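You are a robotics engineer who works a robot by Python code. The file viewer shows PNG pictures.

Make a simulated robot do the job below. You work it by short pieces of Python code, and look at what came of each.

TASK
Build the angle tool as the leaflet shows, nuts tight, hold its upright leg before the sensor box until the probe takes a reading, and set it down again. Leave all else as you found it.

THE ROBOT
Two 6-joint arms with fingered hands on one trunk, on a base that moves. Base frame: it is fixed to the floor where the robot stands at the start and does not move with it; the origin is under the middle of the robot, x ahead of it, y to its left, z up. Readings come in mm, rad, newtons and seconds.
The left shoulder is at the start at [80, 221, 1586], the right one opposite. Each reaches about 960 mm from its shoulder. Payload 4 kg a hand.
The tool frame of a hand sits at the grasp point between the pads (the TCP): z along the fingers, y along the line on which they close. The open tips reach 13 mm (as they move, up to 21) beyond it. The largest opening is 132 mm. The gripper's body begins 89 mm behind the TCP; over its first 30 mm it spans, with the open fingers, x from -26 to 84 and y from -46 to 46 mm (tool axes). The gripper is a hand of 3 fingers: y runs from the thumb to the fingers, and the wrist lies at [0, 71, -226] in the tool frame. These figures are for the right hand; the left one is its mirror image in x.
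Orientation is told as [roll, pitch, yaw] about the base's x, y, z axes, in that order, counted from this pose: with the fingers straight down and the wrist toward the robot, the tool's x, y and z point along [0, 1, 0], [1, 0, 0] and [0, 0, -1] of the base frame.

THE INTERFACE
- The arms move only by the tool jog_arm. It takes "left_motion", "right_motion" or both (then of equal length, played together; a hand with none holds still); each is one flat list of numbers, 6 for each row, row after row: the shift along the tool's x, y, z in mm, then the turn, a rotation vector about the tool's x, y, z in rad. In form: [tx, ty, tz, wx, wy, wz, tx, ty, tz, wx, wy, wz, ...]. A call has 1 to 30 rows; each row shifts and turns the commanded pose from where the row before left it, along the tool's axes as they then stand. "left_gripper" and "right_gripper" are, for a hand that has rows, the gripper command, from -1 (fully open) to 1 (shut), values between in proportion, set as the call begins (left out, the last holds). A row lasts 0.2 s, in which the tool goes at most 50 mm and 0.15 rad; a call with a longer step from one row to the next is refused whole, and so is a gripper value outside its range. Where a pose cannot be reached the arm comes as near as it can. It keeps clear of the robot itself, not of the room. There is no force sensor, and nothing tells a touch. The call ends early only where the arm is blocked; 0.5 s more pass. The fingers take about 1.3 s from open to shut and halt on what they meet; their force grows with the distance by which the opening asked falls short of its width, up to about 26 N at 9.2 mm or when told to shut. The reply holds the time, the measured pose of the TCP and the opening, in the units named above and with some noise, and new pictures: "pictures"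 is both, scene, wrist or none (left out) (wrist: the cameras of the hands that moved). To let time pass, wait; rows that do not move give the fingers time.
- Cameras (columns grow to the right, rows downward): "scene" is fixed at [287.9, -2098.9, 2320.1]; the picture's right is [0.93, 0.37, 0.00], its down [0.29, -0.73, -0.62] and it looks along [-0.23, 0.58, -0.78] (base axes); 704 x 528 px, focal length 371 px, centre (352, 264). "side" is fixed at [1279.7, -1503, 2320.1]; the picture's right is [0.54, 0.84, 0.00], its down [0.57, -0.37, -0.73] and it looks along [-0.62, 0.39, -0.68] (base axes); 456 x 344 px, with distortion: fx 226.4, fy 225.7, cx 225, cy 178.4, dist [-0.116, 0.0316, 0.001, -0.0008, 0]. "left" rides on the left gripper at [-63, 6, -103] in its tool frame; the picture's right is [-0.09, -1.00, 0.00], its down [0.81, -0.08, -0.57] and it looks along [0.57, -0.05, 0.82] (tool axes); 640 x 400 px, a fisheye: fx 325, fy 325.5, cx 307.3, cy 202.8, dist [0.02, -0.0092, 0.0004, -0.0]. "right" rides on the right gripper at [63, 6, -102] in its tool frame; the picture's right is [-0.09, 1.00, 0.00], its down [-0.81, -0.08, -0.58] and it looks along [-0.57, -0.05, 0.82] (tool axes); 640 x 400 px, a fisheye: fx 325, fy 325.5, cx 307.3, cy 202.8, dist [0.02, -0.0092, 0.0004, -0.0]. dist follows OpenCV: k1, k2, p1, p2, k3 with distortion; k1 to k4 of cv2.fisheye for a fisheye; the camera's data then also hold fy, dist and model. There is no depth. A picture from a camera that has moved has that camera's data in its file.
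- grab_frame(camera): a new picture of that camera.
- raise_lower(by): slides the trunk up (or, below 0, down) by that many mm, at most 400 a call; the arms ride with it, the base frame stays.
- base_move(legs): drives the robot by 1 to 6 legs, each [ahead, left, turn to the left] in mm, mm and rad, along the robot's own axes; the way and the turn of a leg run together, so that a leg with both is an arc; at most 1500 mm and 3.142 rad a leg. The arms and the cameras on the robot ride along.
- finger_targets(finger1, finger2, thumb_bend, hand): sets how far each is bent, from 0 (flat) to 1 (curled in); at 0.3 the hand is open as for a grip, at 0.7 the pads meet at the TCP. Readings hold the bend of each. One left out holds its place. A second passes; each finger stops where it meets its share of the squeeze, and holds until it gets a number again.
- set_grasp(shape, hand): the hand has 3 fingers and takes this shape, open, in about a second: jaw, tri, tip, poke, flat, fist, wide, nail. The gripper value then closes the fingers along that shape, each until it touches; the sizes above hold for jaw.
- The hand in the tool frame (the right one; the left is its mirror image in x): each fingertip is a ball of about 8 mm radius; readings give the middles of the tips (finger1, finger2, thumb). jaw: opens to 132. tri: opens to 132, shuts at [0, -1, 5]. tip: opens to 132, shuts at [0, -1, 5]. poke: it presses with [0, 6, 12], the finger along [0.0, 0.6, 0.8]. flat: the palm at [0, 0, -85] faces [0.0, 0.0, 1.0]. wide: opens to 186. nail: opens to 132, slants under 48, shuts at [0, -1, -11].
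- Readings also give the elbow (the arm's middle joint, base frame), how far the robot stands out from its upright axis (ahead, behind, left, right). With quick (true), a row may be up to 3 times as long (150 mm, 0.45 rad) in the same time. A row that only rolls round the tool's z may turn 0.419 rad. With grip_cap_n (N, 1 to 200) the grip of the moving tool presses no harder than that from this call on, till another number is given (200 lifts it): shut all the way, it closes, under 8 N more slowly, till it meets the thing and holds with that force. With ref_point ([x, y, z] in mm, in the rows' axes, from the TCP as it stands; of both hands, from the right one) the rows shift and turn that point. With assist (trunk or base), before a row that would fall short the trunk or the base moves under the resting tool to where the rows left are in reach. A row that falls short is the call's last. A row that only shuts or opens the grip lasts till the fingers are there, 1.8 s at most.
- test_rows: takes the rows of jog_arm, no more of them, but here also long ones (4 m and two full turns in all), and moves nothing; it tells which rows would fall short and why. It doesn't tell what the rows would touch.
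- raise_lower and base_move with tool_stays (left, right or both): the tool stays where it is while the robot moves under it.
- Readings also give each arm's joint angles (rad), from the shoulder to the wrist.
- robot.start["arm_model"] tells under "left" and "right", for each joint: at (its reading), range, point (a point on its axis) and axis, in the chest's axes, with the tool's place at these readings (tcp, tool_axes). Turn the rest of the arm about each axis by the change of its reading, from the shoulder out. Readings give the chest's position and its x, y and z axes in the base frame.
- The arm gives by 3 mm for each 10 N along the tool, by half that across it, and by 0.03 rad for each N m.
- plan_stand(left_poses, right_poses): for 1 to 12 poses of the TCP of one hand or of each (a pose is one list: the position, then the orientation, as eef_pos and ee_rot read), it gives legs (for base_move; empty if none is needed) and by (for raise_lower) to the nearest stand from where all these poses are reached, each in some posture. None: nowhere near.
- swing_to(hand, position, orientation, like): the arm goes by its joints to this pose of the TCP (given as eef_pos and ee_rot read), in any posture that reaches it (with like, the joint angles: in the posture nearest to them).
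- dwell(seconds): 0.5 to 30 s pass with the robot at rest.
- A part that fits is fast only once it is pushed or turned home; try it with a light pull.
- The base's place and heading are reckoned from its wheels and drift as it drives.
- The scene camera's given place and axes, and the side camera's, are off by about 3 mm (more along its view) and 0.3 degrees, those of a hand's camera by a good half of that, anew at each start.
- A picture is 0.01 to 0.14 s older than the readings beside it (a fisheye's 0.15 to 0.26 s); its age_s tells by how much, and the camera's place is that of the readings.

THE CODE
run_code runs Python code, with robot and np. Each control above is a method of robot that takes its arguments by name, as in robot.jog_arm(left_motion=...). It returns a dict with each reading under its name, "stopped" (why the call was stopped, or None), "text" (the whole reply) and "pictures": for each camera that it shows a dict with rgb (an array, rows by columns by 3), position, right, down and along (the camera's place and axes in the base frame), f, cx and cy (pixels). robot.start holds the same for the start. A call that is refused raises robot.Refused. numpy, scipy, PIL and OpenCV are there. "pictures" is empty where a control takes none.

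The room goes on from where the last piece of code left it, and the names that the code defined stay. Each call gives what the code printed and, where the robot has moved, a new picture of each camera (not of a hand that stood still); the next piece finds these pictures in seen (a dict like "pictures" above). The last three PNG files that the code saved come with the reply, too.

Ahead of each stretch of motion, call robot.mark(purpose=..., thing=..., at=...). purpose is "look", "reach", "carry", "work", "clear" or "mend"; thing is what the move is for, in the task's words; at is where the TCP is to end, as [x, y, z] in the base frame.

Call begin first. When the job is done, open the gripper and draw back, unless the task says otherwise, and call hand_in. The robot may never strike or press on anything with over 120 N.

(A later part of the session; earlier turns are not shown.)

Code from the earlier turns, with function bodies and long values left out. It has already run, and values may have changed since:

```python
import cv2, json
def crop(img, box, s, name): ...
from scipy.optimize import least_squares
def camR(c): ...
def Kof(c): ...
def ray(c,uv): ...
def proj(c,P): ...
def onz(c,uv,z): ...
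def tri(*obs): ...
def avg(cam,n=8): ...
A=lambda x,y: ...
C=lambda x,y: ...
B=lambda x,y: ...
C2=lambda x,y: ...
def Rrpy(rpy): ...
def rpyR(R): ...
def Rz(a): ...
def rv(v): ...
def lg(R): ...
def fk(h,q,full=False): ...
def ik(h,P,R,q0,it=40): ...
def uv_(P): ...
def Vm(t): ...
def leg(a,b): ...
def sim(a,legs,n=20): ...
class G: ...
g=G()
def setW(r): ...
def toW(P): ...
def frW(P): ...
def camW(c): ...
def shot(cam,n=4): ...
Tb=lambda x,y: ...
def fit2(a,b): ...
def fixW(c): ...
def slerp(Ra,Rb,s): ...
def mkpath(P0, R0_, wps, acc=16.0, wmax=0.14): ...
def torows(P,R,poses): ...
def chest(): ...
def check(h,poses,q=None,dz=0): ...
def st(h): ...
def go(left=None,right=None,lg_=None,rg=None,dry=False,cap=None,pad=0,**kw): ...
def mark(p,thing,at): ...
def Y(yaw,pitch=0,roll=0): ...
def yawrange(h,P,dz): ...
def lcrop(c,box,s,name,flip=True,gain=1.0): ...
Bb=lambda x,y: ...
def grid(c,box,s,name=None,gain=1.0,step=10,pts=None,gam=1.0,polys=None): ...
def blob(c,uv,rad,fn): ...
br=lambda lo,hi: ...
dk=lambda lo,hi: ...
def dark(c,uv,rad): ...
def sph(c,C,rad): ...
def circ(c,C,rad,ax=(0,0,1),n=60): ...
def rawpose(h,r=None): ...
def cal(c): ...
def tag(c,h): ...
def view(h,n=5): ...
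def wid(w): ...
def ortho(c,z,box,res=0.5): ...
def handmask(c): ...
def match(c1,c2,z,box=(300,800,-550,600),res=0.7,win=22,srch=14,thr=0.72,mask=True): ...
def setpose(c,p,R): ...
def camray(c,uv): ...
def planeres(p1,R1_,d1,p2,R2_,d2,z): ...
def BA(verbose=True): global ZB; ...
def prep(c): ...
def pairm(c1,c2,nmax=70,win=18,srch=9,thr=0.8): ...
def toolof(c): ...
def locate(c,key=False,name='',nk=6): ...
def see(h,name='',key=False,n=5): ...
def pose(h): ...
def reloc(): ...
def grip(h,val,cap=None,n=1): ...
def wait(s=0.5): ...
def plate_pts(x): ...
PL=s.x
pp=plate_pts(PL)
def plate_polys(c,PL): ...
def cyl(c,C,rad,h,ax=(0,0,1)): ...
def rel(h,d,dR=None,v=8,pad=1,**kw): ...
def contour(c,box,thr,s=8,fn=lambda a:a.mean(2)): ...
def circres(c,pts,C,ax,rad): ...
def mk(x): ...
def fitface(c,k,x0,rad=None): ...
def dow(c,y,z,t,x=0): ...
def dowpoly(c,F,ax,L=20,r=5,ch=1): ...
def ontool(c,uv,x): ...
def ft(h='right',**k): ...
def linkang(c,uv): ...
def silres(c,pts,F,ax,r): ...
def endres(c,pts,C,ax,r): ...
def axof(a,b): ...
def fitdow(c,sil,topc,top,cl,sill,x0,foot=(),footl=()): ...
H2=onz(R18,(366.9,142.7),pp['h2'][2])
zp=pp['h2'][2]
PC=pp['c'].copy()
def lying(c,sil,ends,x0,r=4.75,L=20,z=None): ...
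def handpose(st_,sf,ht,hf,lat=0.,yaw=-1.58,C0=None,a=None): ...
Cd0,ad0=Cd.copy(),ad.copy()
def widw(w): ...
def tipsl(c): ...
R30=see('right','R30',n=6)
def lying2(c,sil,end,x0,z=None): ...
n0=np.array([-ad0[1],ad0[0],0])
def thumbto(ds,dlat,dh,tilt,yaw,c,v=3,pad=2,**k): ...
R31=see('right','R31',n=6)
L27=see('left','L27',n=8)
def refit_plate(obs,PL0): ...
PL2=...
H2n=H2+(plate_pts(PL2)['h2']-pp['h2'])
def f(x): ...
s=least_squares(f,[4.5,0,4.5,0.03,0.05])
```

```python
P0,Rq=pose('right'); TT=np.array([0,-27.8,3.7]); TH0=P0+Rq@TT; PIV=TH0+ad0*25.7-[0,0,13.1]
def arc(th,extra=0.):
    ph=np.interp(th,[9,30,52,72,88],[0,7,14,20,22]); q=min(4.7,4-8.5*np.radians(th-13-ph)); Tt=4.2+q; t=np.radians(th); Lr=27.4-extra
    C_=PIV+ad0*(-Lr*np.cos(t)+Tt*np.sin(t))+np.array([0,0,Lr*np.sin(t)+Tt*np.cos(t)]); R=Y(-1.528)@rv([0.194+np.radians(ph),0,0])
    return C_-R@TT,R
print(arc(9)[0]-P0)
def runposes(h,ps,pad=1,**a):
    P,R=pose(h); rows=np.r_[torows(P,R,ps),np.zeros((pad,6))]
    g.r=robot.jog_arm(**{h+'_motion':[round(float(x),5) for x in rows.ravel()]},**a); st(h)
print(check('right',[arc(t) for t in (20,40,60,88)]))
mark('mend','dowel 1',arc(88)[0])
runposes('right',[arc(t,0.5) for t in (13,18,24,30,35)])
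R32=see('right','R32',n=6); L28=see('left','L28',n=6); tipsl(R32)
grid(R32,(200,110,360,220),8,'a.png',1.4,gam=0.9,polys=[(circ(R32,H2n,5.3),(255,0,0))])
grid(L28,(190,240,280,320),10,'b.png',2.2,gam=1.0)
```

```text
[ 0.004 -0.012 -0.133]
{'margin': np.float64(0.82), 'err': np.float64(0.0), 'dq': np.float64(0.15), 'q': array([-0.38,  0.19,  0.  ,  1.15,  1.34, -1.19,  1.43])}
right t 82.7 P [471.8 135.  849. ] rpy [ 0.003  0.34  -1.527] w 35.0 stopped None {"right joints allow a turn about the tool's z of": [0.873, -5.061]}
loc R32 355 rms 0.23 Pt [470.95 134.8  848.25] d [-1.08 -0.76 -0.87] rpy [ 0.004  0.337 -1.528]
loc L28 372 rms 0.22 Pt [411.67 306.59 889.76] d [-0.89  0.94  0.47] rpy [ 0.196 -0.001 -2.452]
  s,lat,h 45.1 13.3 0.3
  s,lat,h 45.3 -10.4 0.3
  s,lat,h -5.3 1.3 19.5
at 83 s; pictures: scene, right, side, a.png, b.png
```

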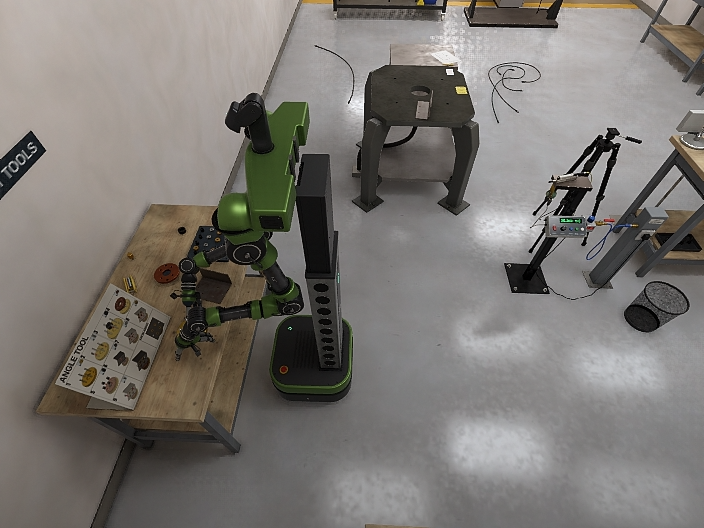

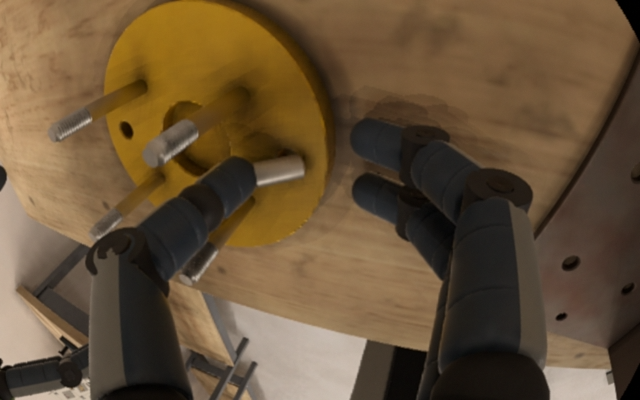

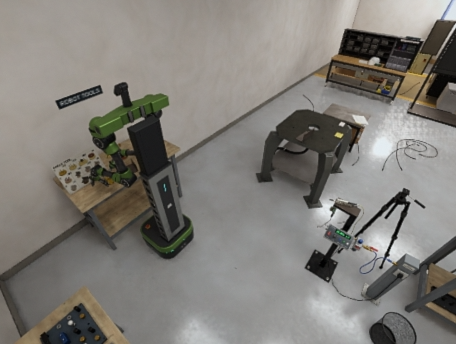

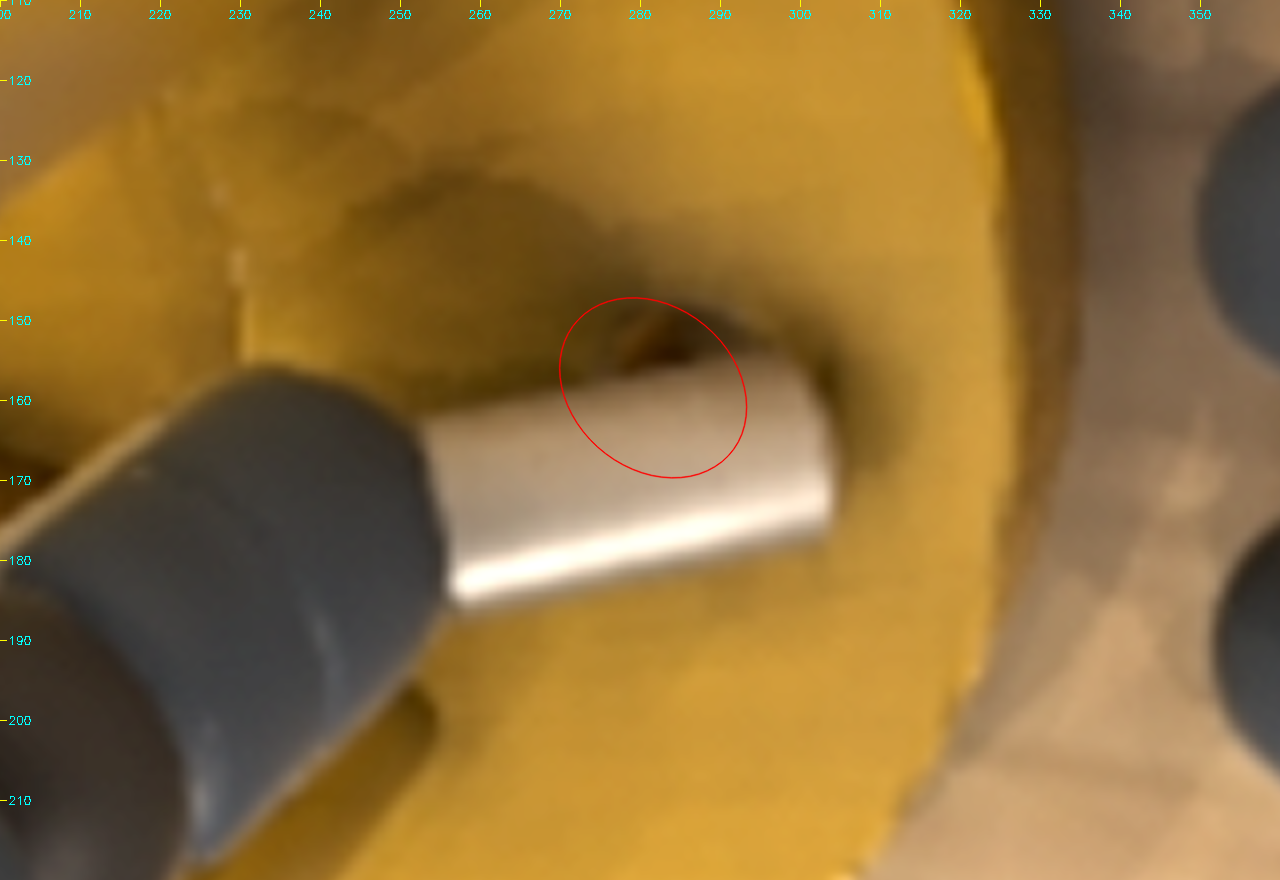

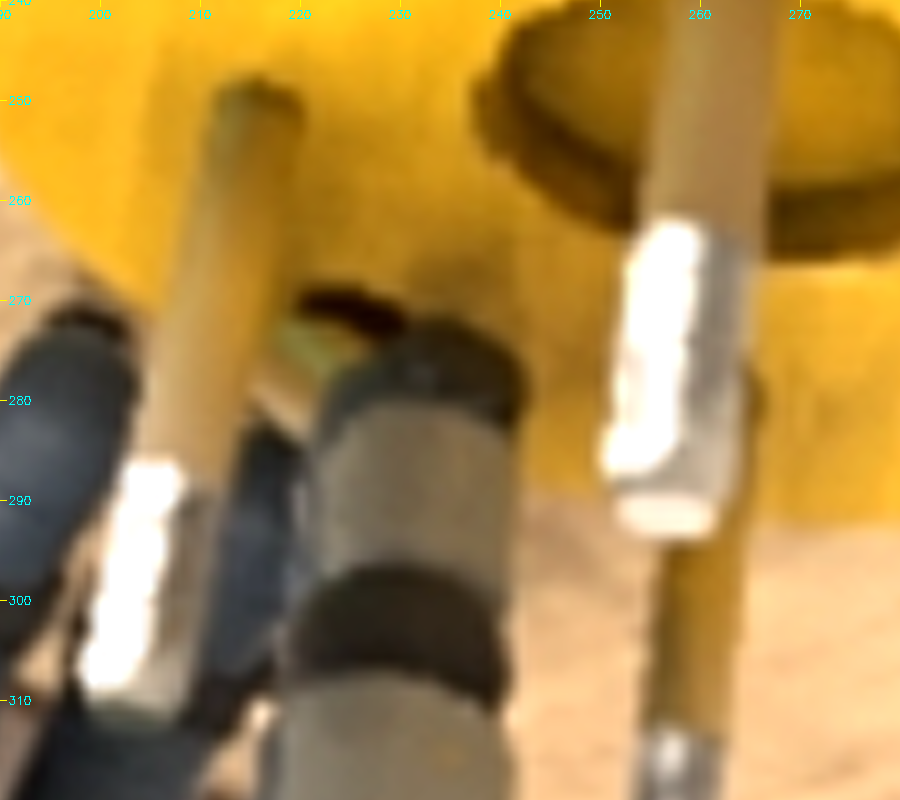

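```python
def plate_edges(c,PLq,rad=65.0):
    # rim points of the yellow plate's top face, by colour
    pts=[]; C_=np.array([PLq[0],PLq[1],PLq[3]]); im=cv2.GaussianBlur(c['rgb'].astype(np.float32),(0,0),0.6)
    for a in np.linspace(0,2*np.pi,90,endpoint=False):
        e=np.array([np.cos(a),np.sin(a),0]); 
        if e@(c['position']-C_-rad*e)>-8: continue
        rr=np.linspace(rad-6,rad+6,61); uv=proj(c,C_+rr[:,None]*e).astype(np.float32)
        if uv.min()<1 or uv[:,1].max()>398: continue
        v=cv2.remap(im,uv[None,:,0],uv[None,:,1],cv2.INTER_LINEAR)[0]; k=v[:,2]/(v[:,0]+1)
        if k[:6].mean()<0.3 and 0.4<k[-6:].mean()<0.75:
            t=(k[:6].mean()+k[-6:].mean())/2; i=np.argmax(k>t); pts.append(uv[i])
    return np.array(pts)
PL3=refit_plate([(R32,'h1',dark(R32,(126,129),11)),(L28,'h1',dark(L28,(311,230),10)),(L28,'sa',(256.6,291.5))],PL2)
H2n=H2+(plate_pts(PL3)['h2']-pp['h2']); print((H2n-Cd0)@ad0,(H2n-Cd0)@n0)
th=R32['Pt']+R32['Rt']@R32['tips'][2]
def f(x):
    F=H2n+ad0*x[0]+n0*x[1]+[0,0,x[2]]; a=-(ad0*np.cos(x[3])+n0*np.sin(x[3]))*np.cos(x[4])+np.array([0,0,np.sin(x[4])])
    g.F,g.a=F,a
    return np.r_[silres(R32,[(258,161.5),(275,158.3),(290,155),(260,186),(280,182.5),(300,178.5)],F,a,5),endres(R32,[(304,168)],F+a,a,5),x[1]*1,(x[2]-(4.2*np.cos(x[4])-0.5))*1,(F+20*a-th)@n0*1]
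s=least_squares(f,[7,0,3.5,0.03,0.5]); print(s.x,s.fun.round(2)); print('ball along',(th-g.F)@g.a,'across',np.linalg.norm(np.cross(th-g.F,g.a)),g.r['right_fingertips'])
grid(R32,(30,0,360,300),4,'a.png',1.4,gam=0.9,step=20,polys=dowpoly(R32,g.F,g.a)+plate_polys(R32,PL3)[1:]+[(circ(R32,H2n,5.3),(255,0,0))])
```

```text
plate [476.468 194.067  -0.086] [ 0.617 -3.178  0.026] res 0.33
11.029819064577591 3.4385373857805193
[ 9.321 -0.766  3.566  0.078  0.515] [-0.03 -0.38 -0.47 -0.45  0.06  0.35  0.26 -0.77  0.41 -0.01]
ball along 30.150822745204458 across 1.38148317434327 [[11.8, 26.1, 5.2], [-11.9, 26.2, 5.1], [0.1, -27.8, 3.7]]
at 83 s; pictures: a.png
```

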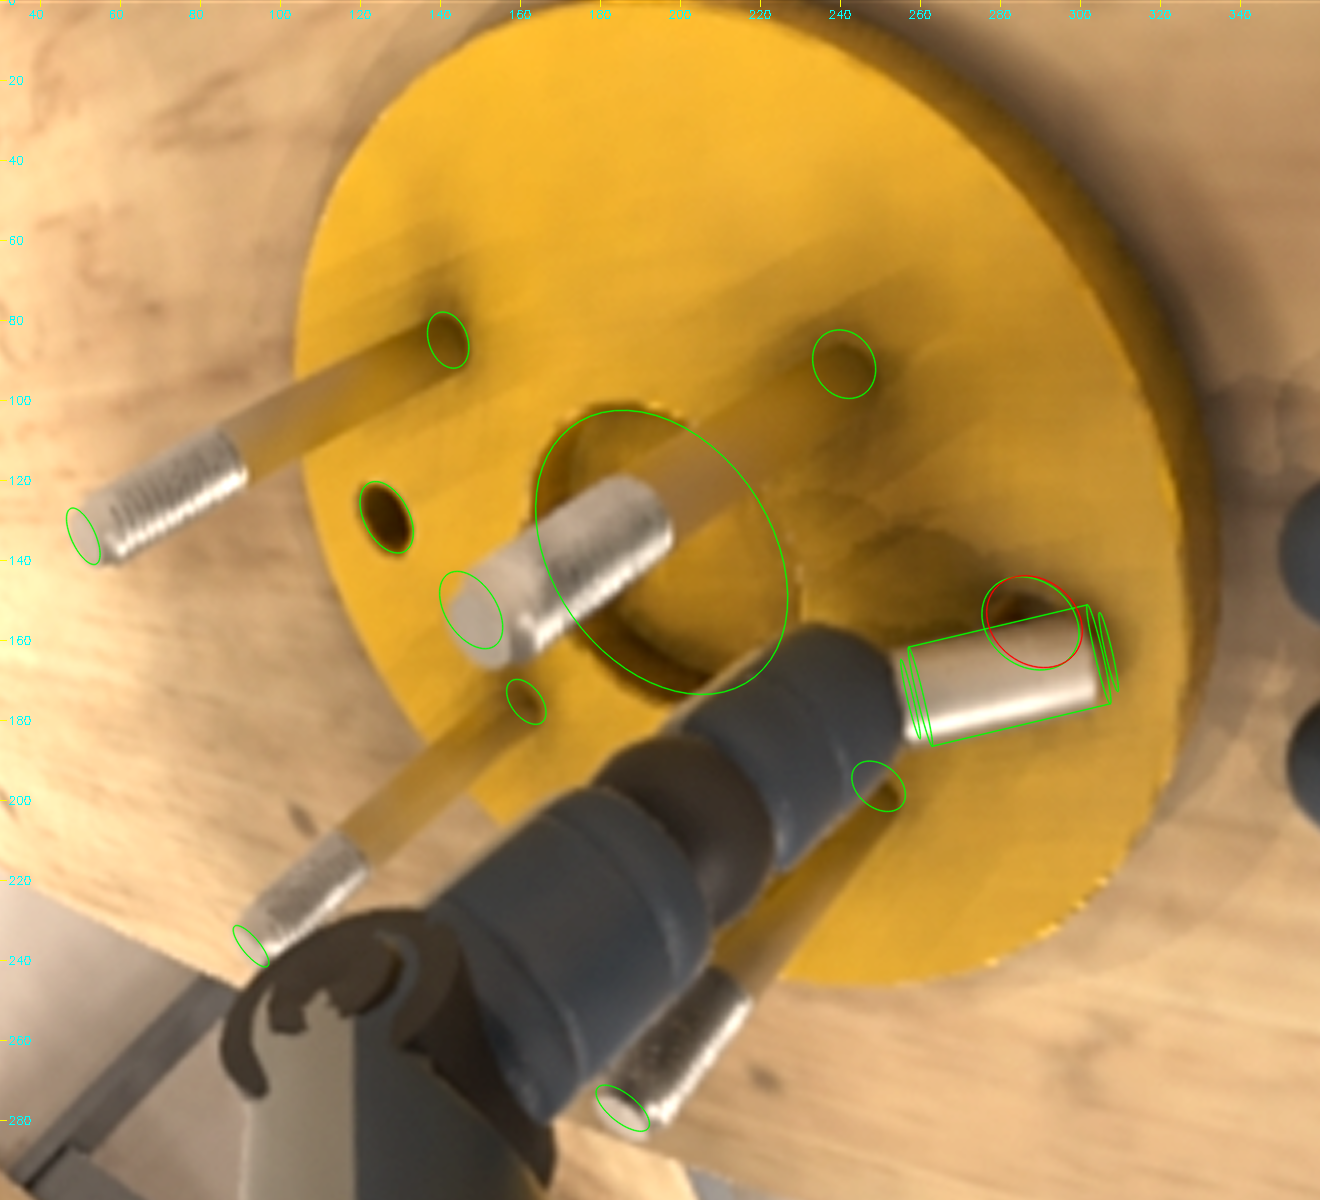

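```python
PL3=refit_plate([(R32,'h1',dark(R32,(126,129),11)),(R32,'sb',(51,135)),(R32,'sc',(148.7,154.5)),(R32,'sa',(93,237.5)),(R32,'sd',(186.5,279)),(L28,'h1',dark(L28,(311,230),10)),(L28,'sa',(256.6,291.5))],PL2)
H2n=H2+(plate_pts(PL3)['h2']-pp['h2']); print((H2n-Cd0)@ad0,(H2n-Cd0)@n0)
def f(x):
    F=H2n+ad0*x[0]+n0*x[1]+[0,0,x[2]]; a=-(ad0*np.cos(x[3])+n0*np.sin(x[3]))*np.cos(x[4])+np.array([0,0,np.sin(x[4])])
    g.F,g.a=F,a
    return np.r_[silres(R32,[(258,161.5),(275,158.3),(290,155),(260,186),(280,182.5),(300,178.5)],F,a,5),endres(R32,[(303.5,168)],F+0.3*a,a,4.5),x[1]*1,(x[2]-(4.2*np.cos(x[4])-0.5))*1,(F+20*a-th)@n0*1]
s=least_squares(f,[7,0,3.5,0.03,0.5]); print(s.x,s.fun.round(2)); print('ball along',(th-g.F)@g.a,'across',np.linalg.norm(np.cross(th-g.F,g.a)))
grid(R32,(200,110,360,220),8,'a.png',1.4,gam=0.9,polys=dowpoly(R32,g.F,g.a)+[(circ(R32,H2n,5.3),(255,0,0)),(sph(R32,th,8.5),(0,200,255))])
grid(L28,(190,240,280,320),10,'b.png',2.2,gam=1.0,polys=dowpoly(L28,g.F,g.a)+[(circ(L28,H2n,5.3),(255,0,0)),(sph(L28,th,8.5),(0,200,255))])
```

```text
plate [475.963 193.92   -0.092] [ 0.112 -3.325  0.02 ] res 0.85
11.121983056835917 2.6536819833766985
[ 7.635 -0.658  3.669  0.054  0.513] [-0.16 -0.37 -0.34 -0.24  0.12  0.26  0.29 -0.66  0.51 -0.28]
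ball along 28.686575331279943 across 2.078817589935409
at 83 s; pictures: a.png, b.png
```

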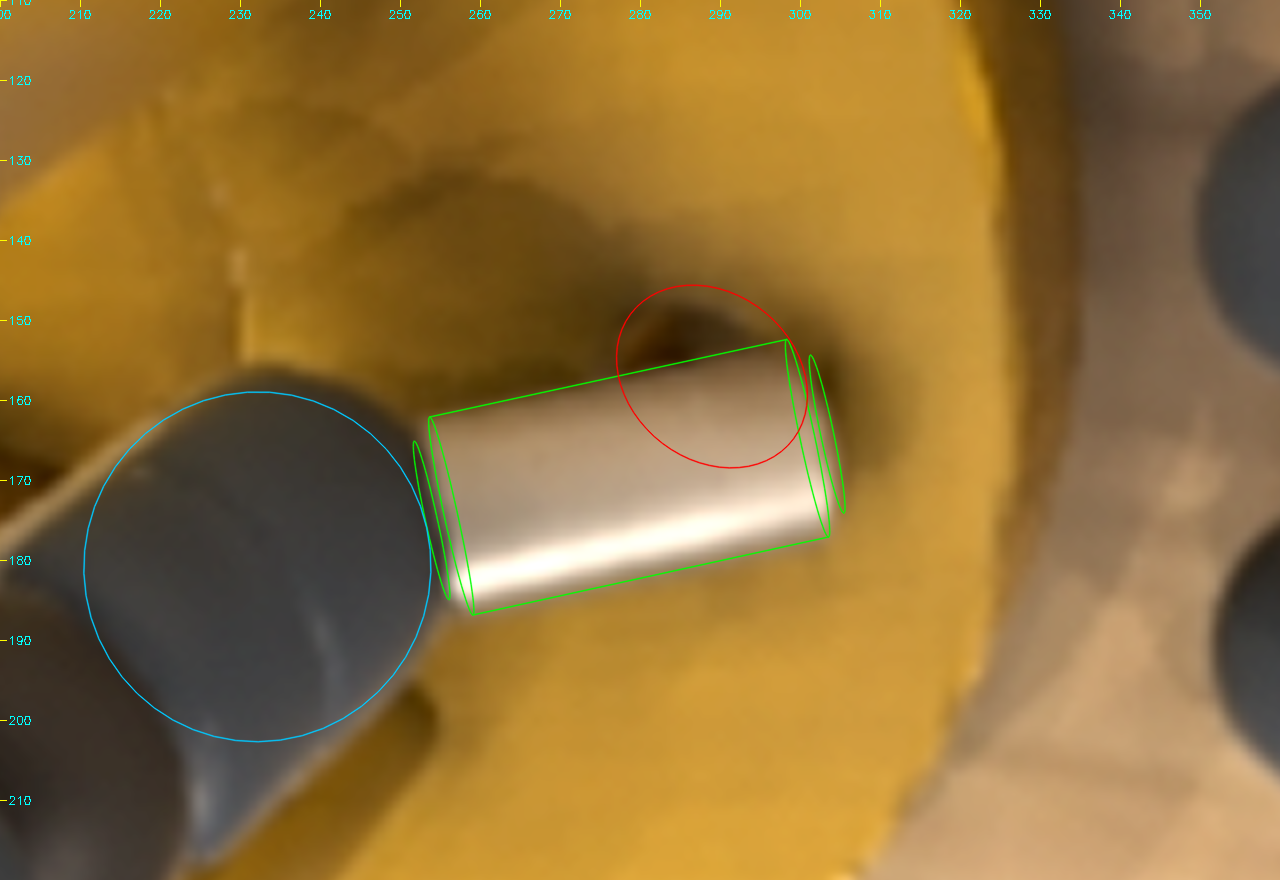

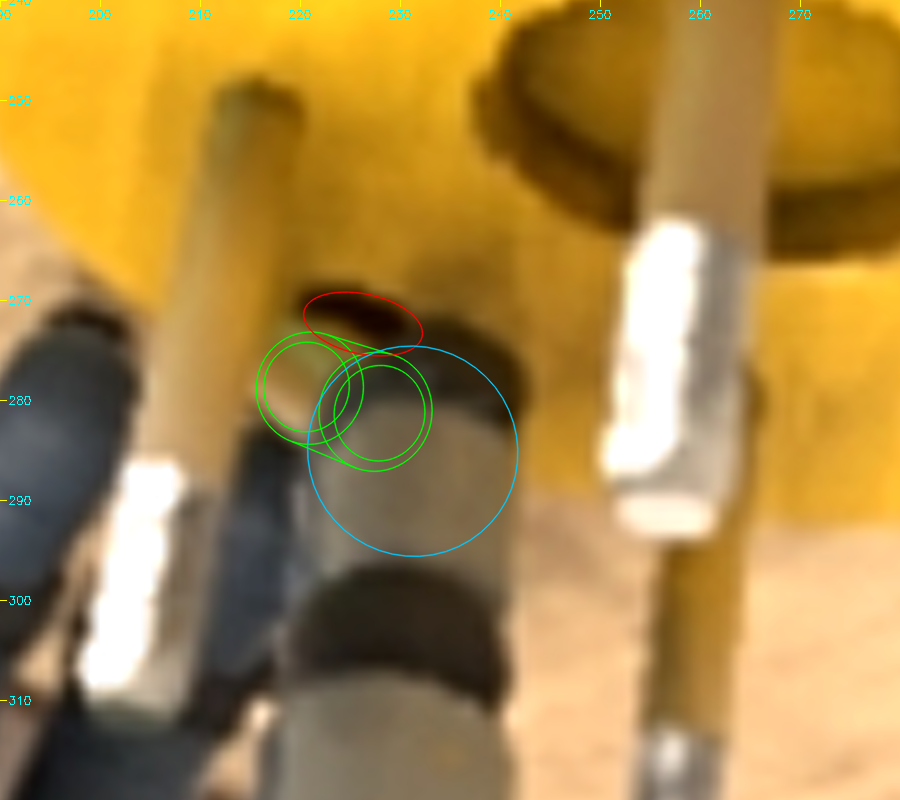

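```python
P0,Rq=pose('right'); TH0=P0+Rq@TT; PIV=TH0+ad0*21.8-[0,0,19.7]
def arc(th,extra=0.):
    ph=np.interp(th,[29,50,70,88],[8.2,14,20,23]); Tt=6.7-8.5*np.radians(th-29-(ph-8.2)); t=np.radians(th); Lr=28.6-extra
    C_=PIV+ad0*(-Lr*np.cos(t)+Tt*np.sin(t))+np.array([0,0,Lr*np.sin(t)+Tt*np.cos(t)])+n0*0.4*min(1,(th-29)/25); R=Y(-1.528)@rv([0.194+np.radians(ph),0,0])
    return C_-R@TT,R
print(arc(29)[0]-P0)
runposes('right',[arc(t,0.3) for t in (33,39,46,53,59)])
R33=see('right','R33',n=6); L29=see('left','L29',n=6); tipsl(R33)
grid(R33,(200,110,360,220),8,'a.png',1.4,gam=0.9,polys=[(circ(R33,H2n,5.3),(255,0,0))])
grid(L29,(190,240,280,320),10,'b.png',2.2,gam=1.0,polys=[(circ(L29,H2n,5.3),(255,0,0))])
```

```text
[ 0.026 -0.031  0.016]
right t 84.1 P [471.8 125.7 851.9] rpy [ 0.005  0.49  -1.523] w 35.0 stopped None {"right joints allow a turn about the tool's z of": [1.047, -5.061]}
loc R33 372 rms 0.21 Pt [471.61 125.77 852.42] d [-0.48 -0.18 -0.03] rpy [ 0.005  0.488 -1.526]
loc L29 379 rms 0.20 Pt [411.73 306.29 889.86] d [-0.83  0.93  0.39] rpy [ 0.196 -0.001 -2.452]
  s,lat,h 51.8 13.6 1.2
  s,lat,h 52.0 -10.1 1.1
  s,lat,h 6.3 1.2 26.0
at 84 s; pictures: scene, right, side, a.png, b.png
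```

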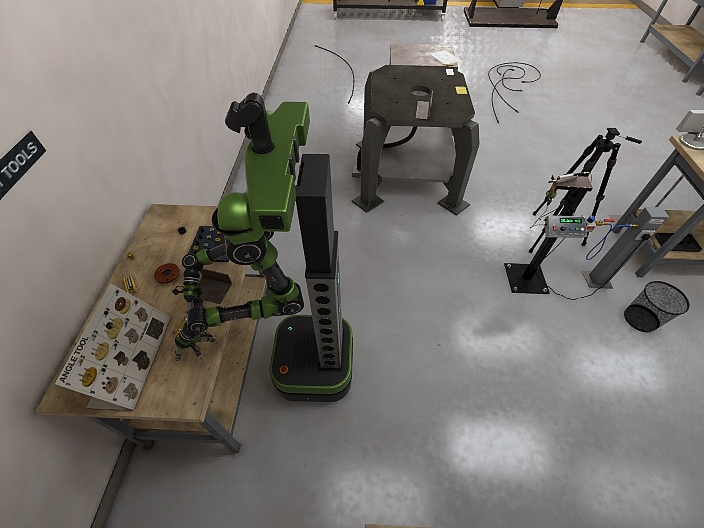

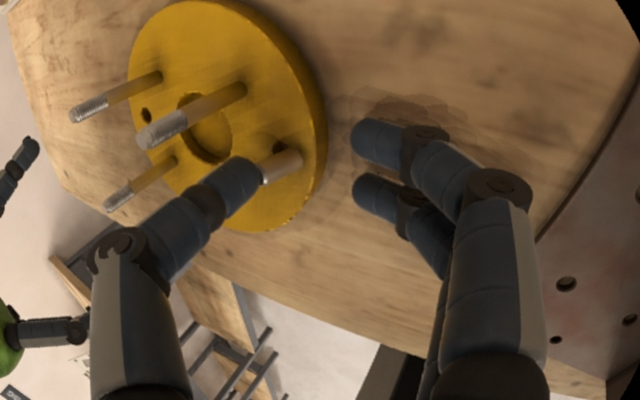

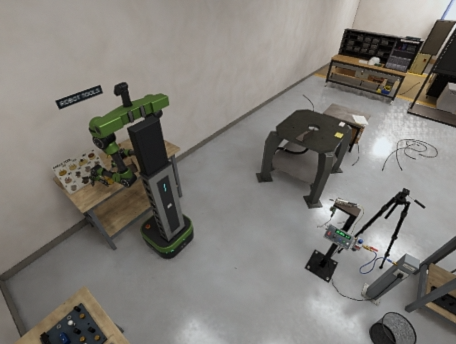

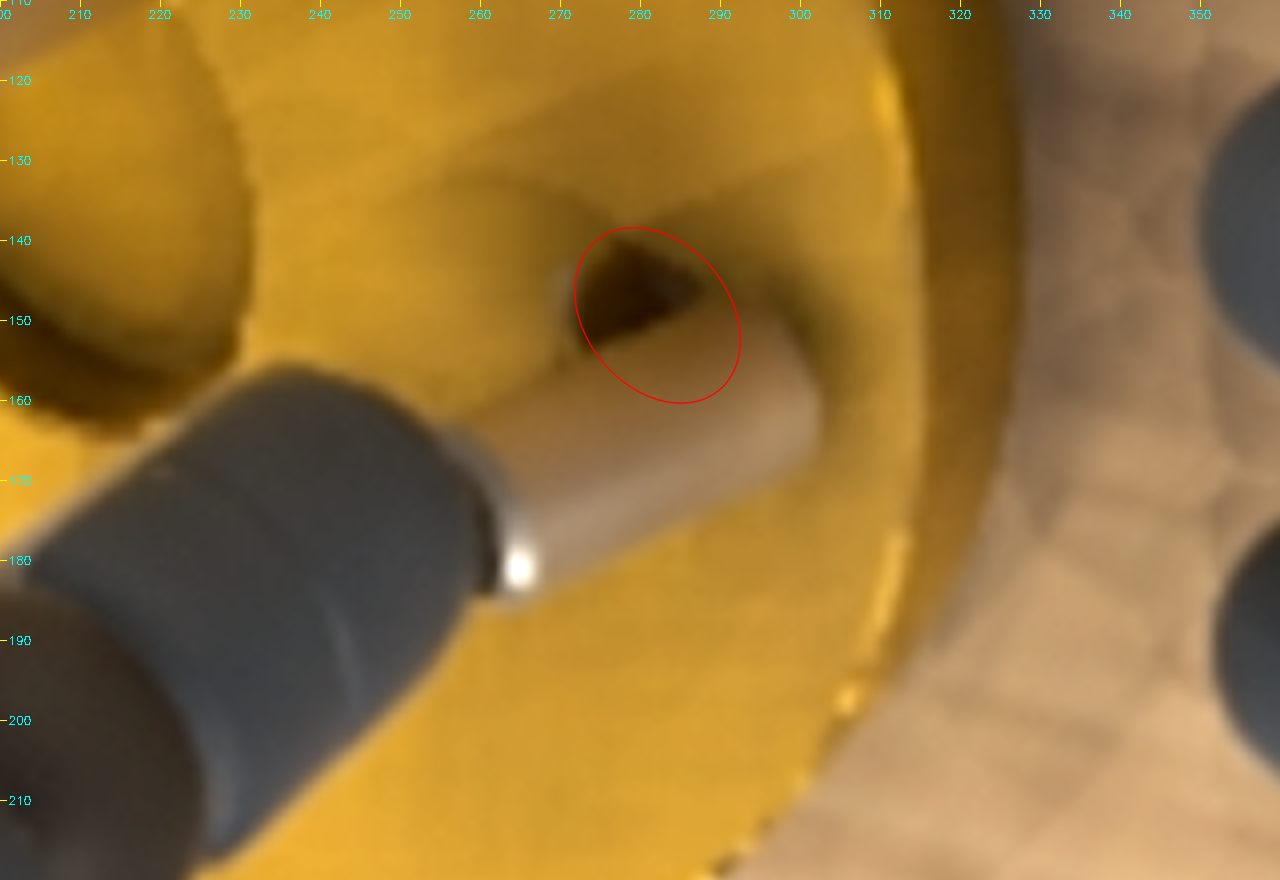

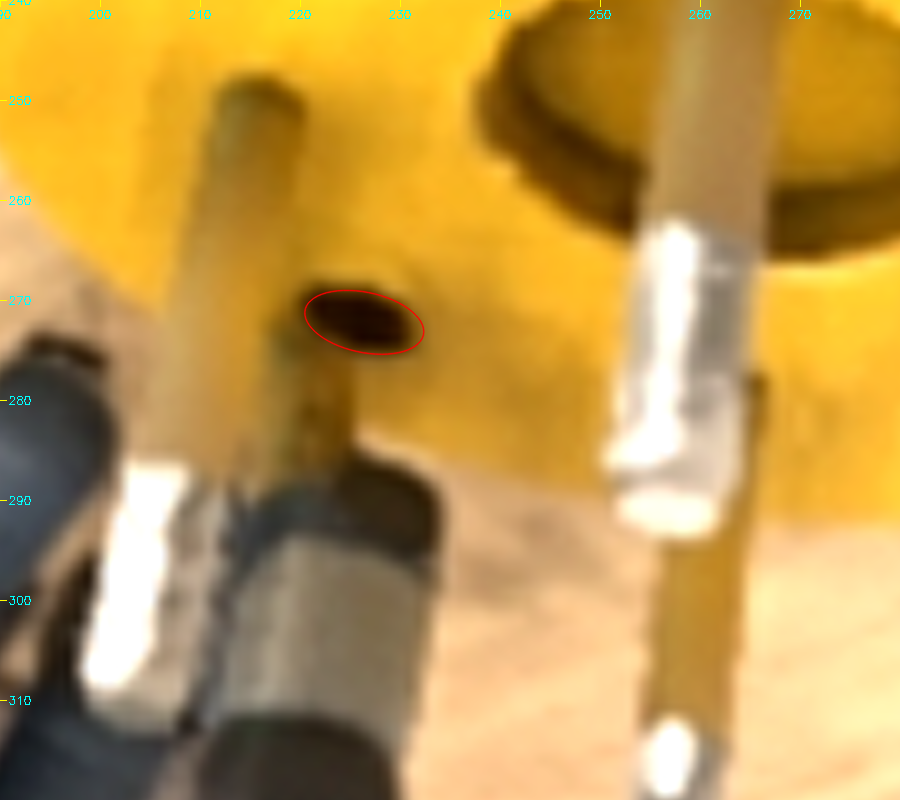

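```python
print(pose('right'), pose('left'))
```

```text
(array([471.606, 125.773, 852.421]), array([[ 0.999,  0.039, -0.016],
       [ 0.042, -0.882,  0.469],
       [ 0.004, -0.469, -0.883]])) (array([411.733, 306.287, 889.855]), array([[ 0.624, -0.772,  0.123],
       [-0.757, -0.636, -0.151],
       [ 0.194,  0.001, -0.981]]))
at 84 s; pictures: none, as the robot has not moved
```

```python
print(PIV,ad0,n0,Cd0,TT,H2n,PL3)
mark('mend','dowel',arc(88,0.4)[0])
runposes('right',[arc(t,0.3) for t in (64,70,75)],pad=2)
L=see('left'); Rr=see('right')
print([k for k in L.keys()])
```

```text
[470.625 140.449 834.247] [ 0.038 -0.999  0.   ] [0.999 0.038 0.   ] [468.766 156.933 839.215] [  0.  -27.8   3.7] [471.84  145.92  834.465] [475.963 193.92   -0.092 834.465  25.897  27.927  53.616  47.726]
right t 85.5 P [473.2 120.2 850.8] rpy [-0.005  0.561 -1.528] w 36.8 stopped None {"right joints allow a turn about the tool's z of": [1.047, -4.887]}
loc  374 rms 0.21 Pt [411.66 306.3  889.87] d [-0.92  0.93  0.41] rpy [ 0.196 -0.001 -2.452]
loc  340 rms 0.22 Pt [472.7  120.13 850.79] d [-0.44 -0.45  0.21] rpy [-0.004  0.559 -1.529]
['position', 'right', 'down', 'along', 'f', 'cx', 'cy', 'fy', 'dist', 'model', 'age_s', 'rgb', 'hand', 'R', 'P', 'tips', 't', 'name', 'Rt', 'Pt']
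at 86 s; pictures: scene, right, side
```

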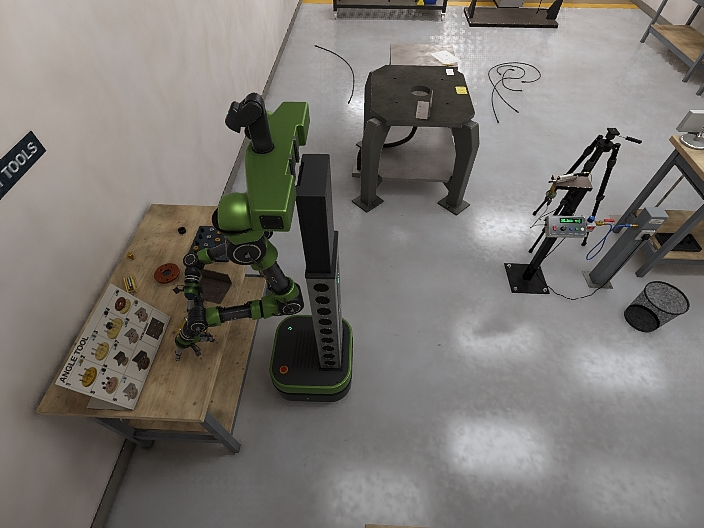

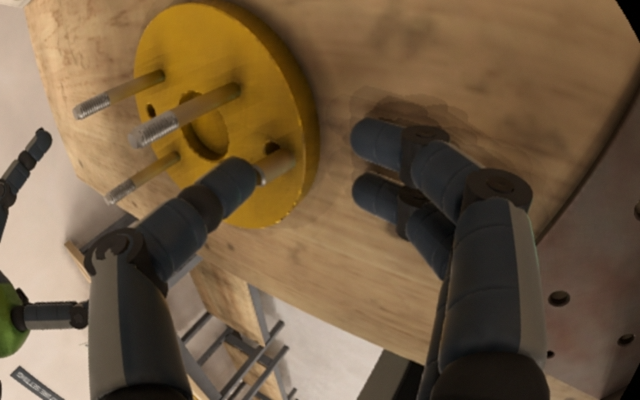

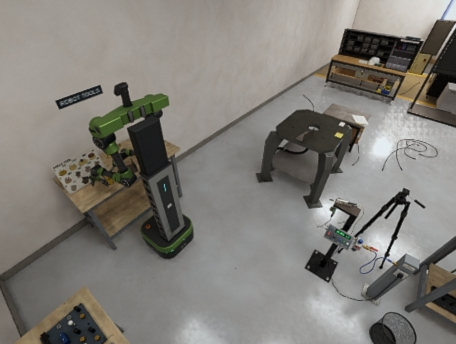

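```python
def dowat(th):
    t=np.radians(th); ax=-ad0*np.cos(t)+np.array([0,0,np.sin(t)]); nn=ad0*np.sin(t)+np.array([0,0,np.cos(t)])
    return PIV+nn*4+ax*0, ax
F,ax=dowat(75)
u=proj(Rr,F+ax*10); print(u)
a=grid(Rr,(u[0]-45,u[1]-35,u[0]+45,u[1]+35),9,'a.png',1.5,gam=0.8,polys=[circ(Rr,H2n,5.15)]+dowpoly(Rr,F,ax))
u=proj(L,F+ax*10); print(u)
b=grid(L,(u[0]-45,u[1]-35,u[0]+45,u[1]+35),9,'b.png',1.5,gam=0.8,polys=[circ(L,H2n,5.15)]+dowpoly(L,F,ax))
```

```text
[272.146 165.825]
[219.278 284.501]
at 86 s; pictures: a.png, b.png
```

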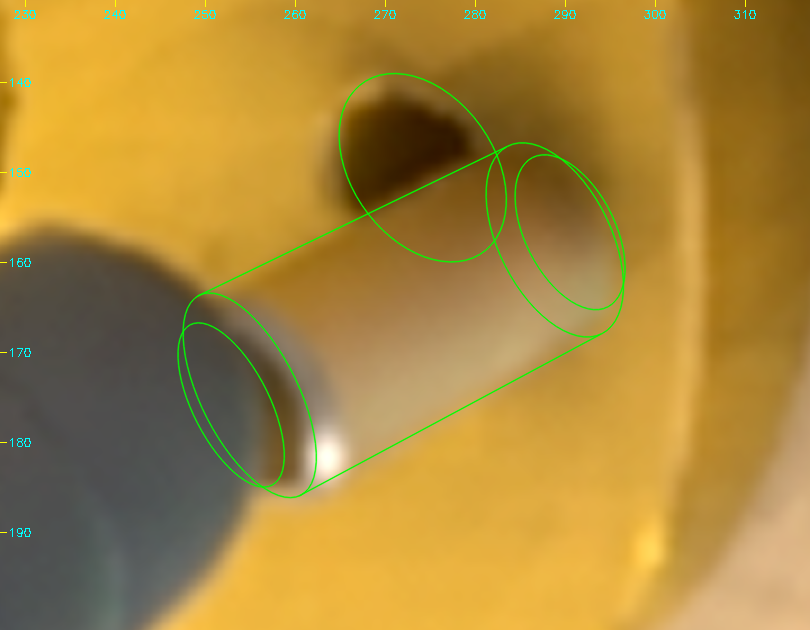

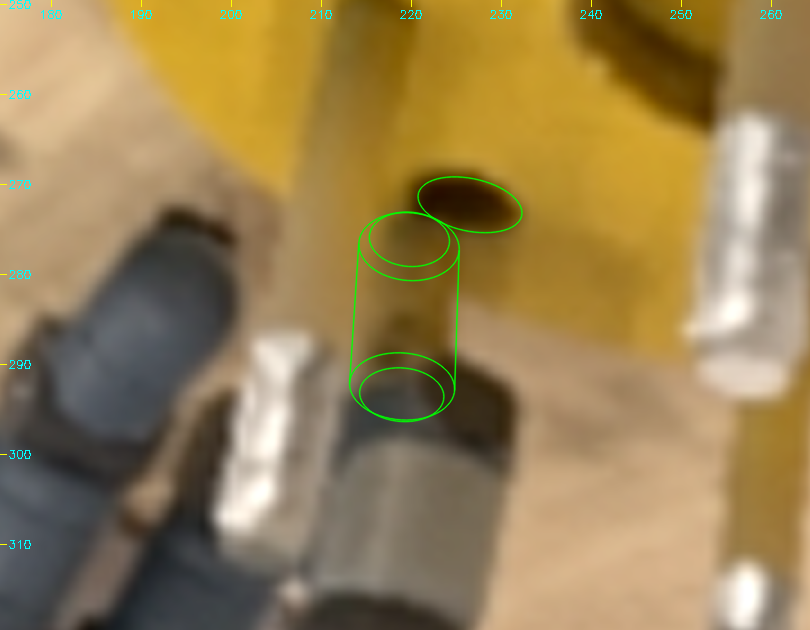

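```python
runposes('right',[arc(t,0.2) for t in (80,85,88)],pad=2)
L=see('left'); Rr=see('right')
F,ax=dowat(89)
u=proj(Rr,F+ax*10); print(u,F)
a=grid(Rr,(u[0]-45,u[1]-35,u[0]+45,u[1]+35),9,'a.png',1.5,gam=0.8,polys=[circ(Rr,H2n,5.15)]+dowpoly(Rr,F,ax))
u=proj(L,F+ax*10); print(u)
b=grid(L,(u[0]-45,u[1]-35,u[0]+45,u[1]+35),9,'b.png',1.5,gam=0.8,polys=[circ(L,H2n,5.15)]+dowpoly(L,F,ax))
```

```text
right t 86.7 P [472.  114.7 850.7] rpy [-0.007  0.595 -1.527] w 35.4 stopped None {"right joints allow a turn about the tool's z of": [1.047, -4.887]}
loc  371 rms 0.21 Pt [411.63 306.41 889.85] d [-0.93  1.04  0.39] rpy [ 0.196 -0.001 -2.452]
loc  290 rms 0.22 Pt [472.17 115.5  850.59] d [ 0.49  0.68 -0.84] rpy [-0.005  0.595 -1.528]
[270.135 162.226] [470.777 136.453 834.317]
[217.951 284.872]
at 87 s; pictures: scene, right, side, a.png, b.png
```

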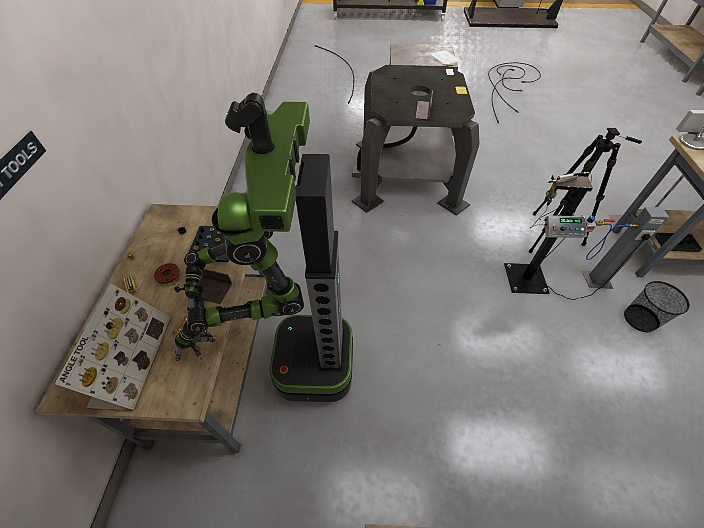

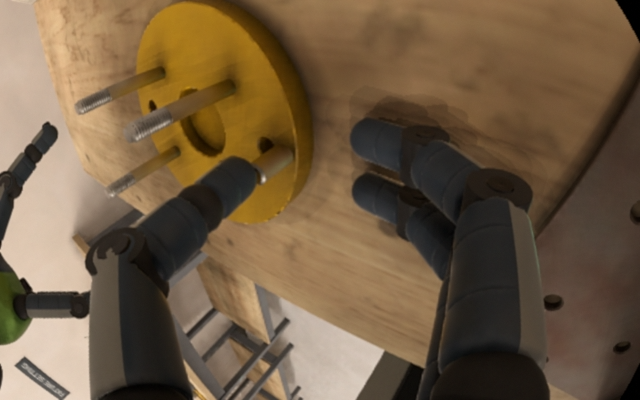

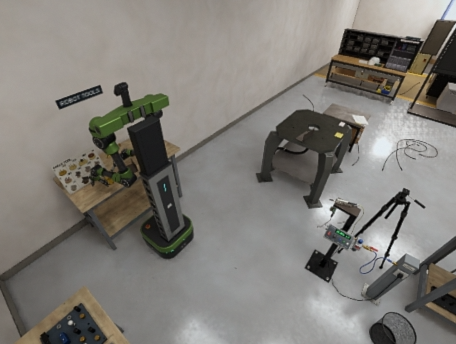

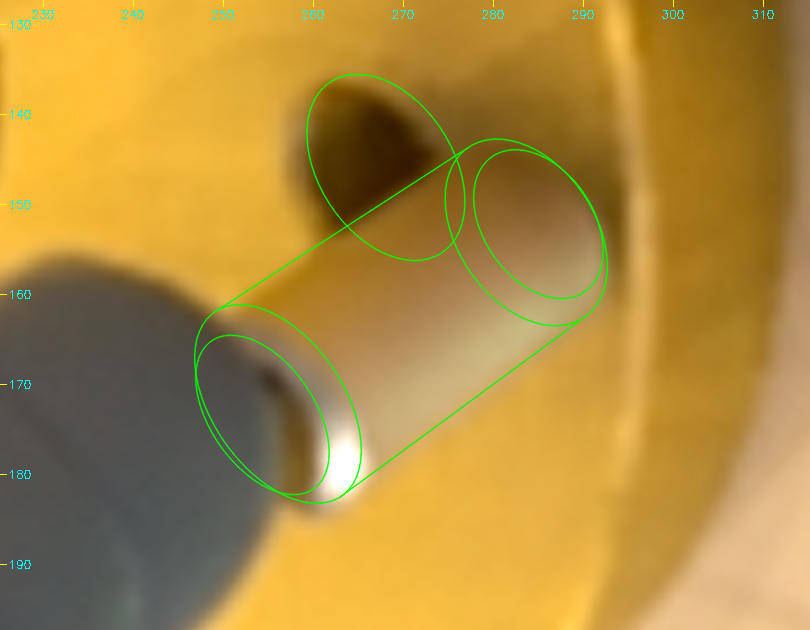

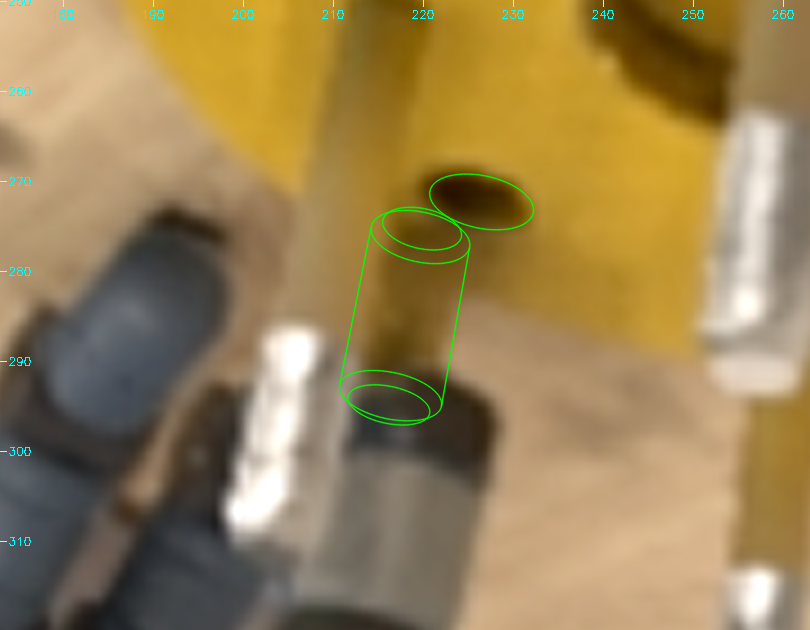

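```python
P,R=pose('right')
mark('mend','dowel',P+[0,0,12])
go(right=[(P+[0,0,3],R,2),(P+[0,2,12],R,5)],pad=1)
L=see('left'); Rr=see('right')
F,ax=dowat(90); F[2]=zp
u=proj(Rr,F+ax*10); print(u,F)
a=grid(Rr,(u[0]-45,u[1]-35,u[0]+45,u[1]+35),9,'a.png',1.5,gam=0.8,polys=[circ(Rr,H2n,5.15)]+dowpoly(Rr,F,ax))
u=proj(L,F+ax*10); print(u)
b=grid(L,(u[0]-45,u[1]-35,u[0]+45,u[1]+35),9,'b.png',1.5,gam=0.8,polys=[circ(L,H2n,5.15)]+dowpoly(L,F,ax))
print(Rr['tips'])
```

```text
right t 88.2 P [471.8 117.6 860.2] rpy [-0.009  0.591 -1.529] w 35.7 stopped None {"right joints allow a turn about the tool's z of": [1.047, -4.887]}
loc  374 rms 0.22 Pt [411.74 306.3  889.95] d [-1.    0.99  0.5 ] rpy [ 0.195 -0.001 -2.452]
loc  310 rms 0.24 Pt [470.94 117.6  859.72] d [-0.9  -0.34 -1.31] rpy [-0.007  0.591 -1.529]
[286.735 151.658] [470.777 136.452 834.465]
[217.792 284.95 ]
[[ 11.8  26.1   5.2]
 [-11.9  26.2   5.1]
 [  0.1 -26.3   4. ]]
at 88 s; pictures: scene, right, side, a.png, b.png
```

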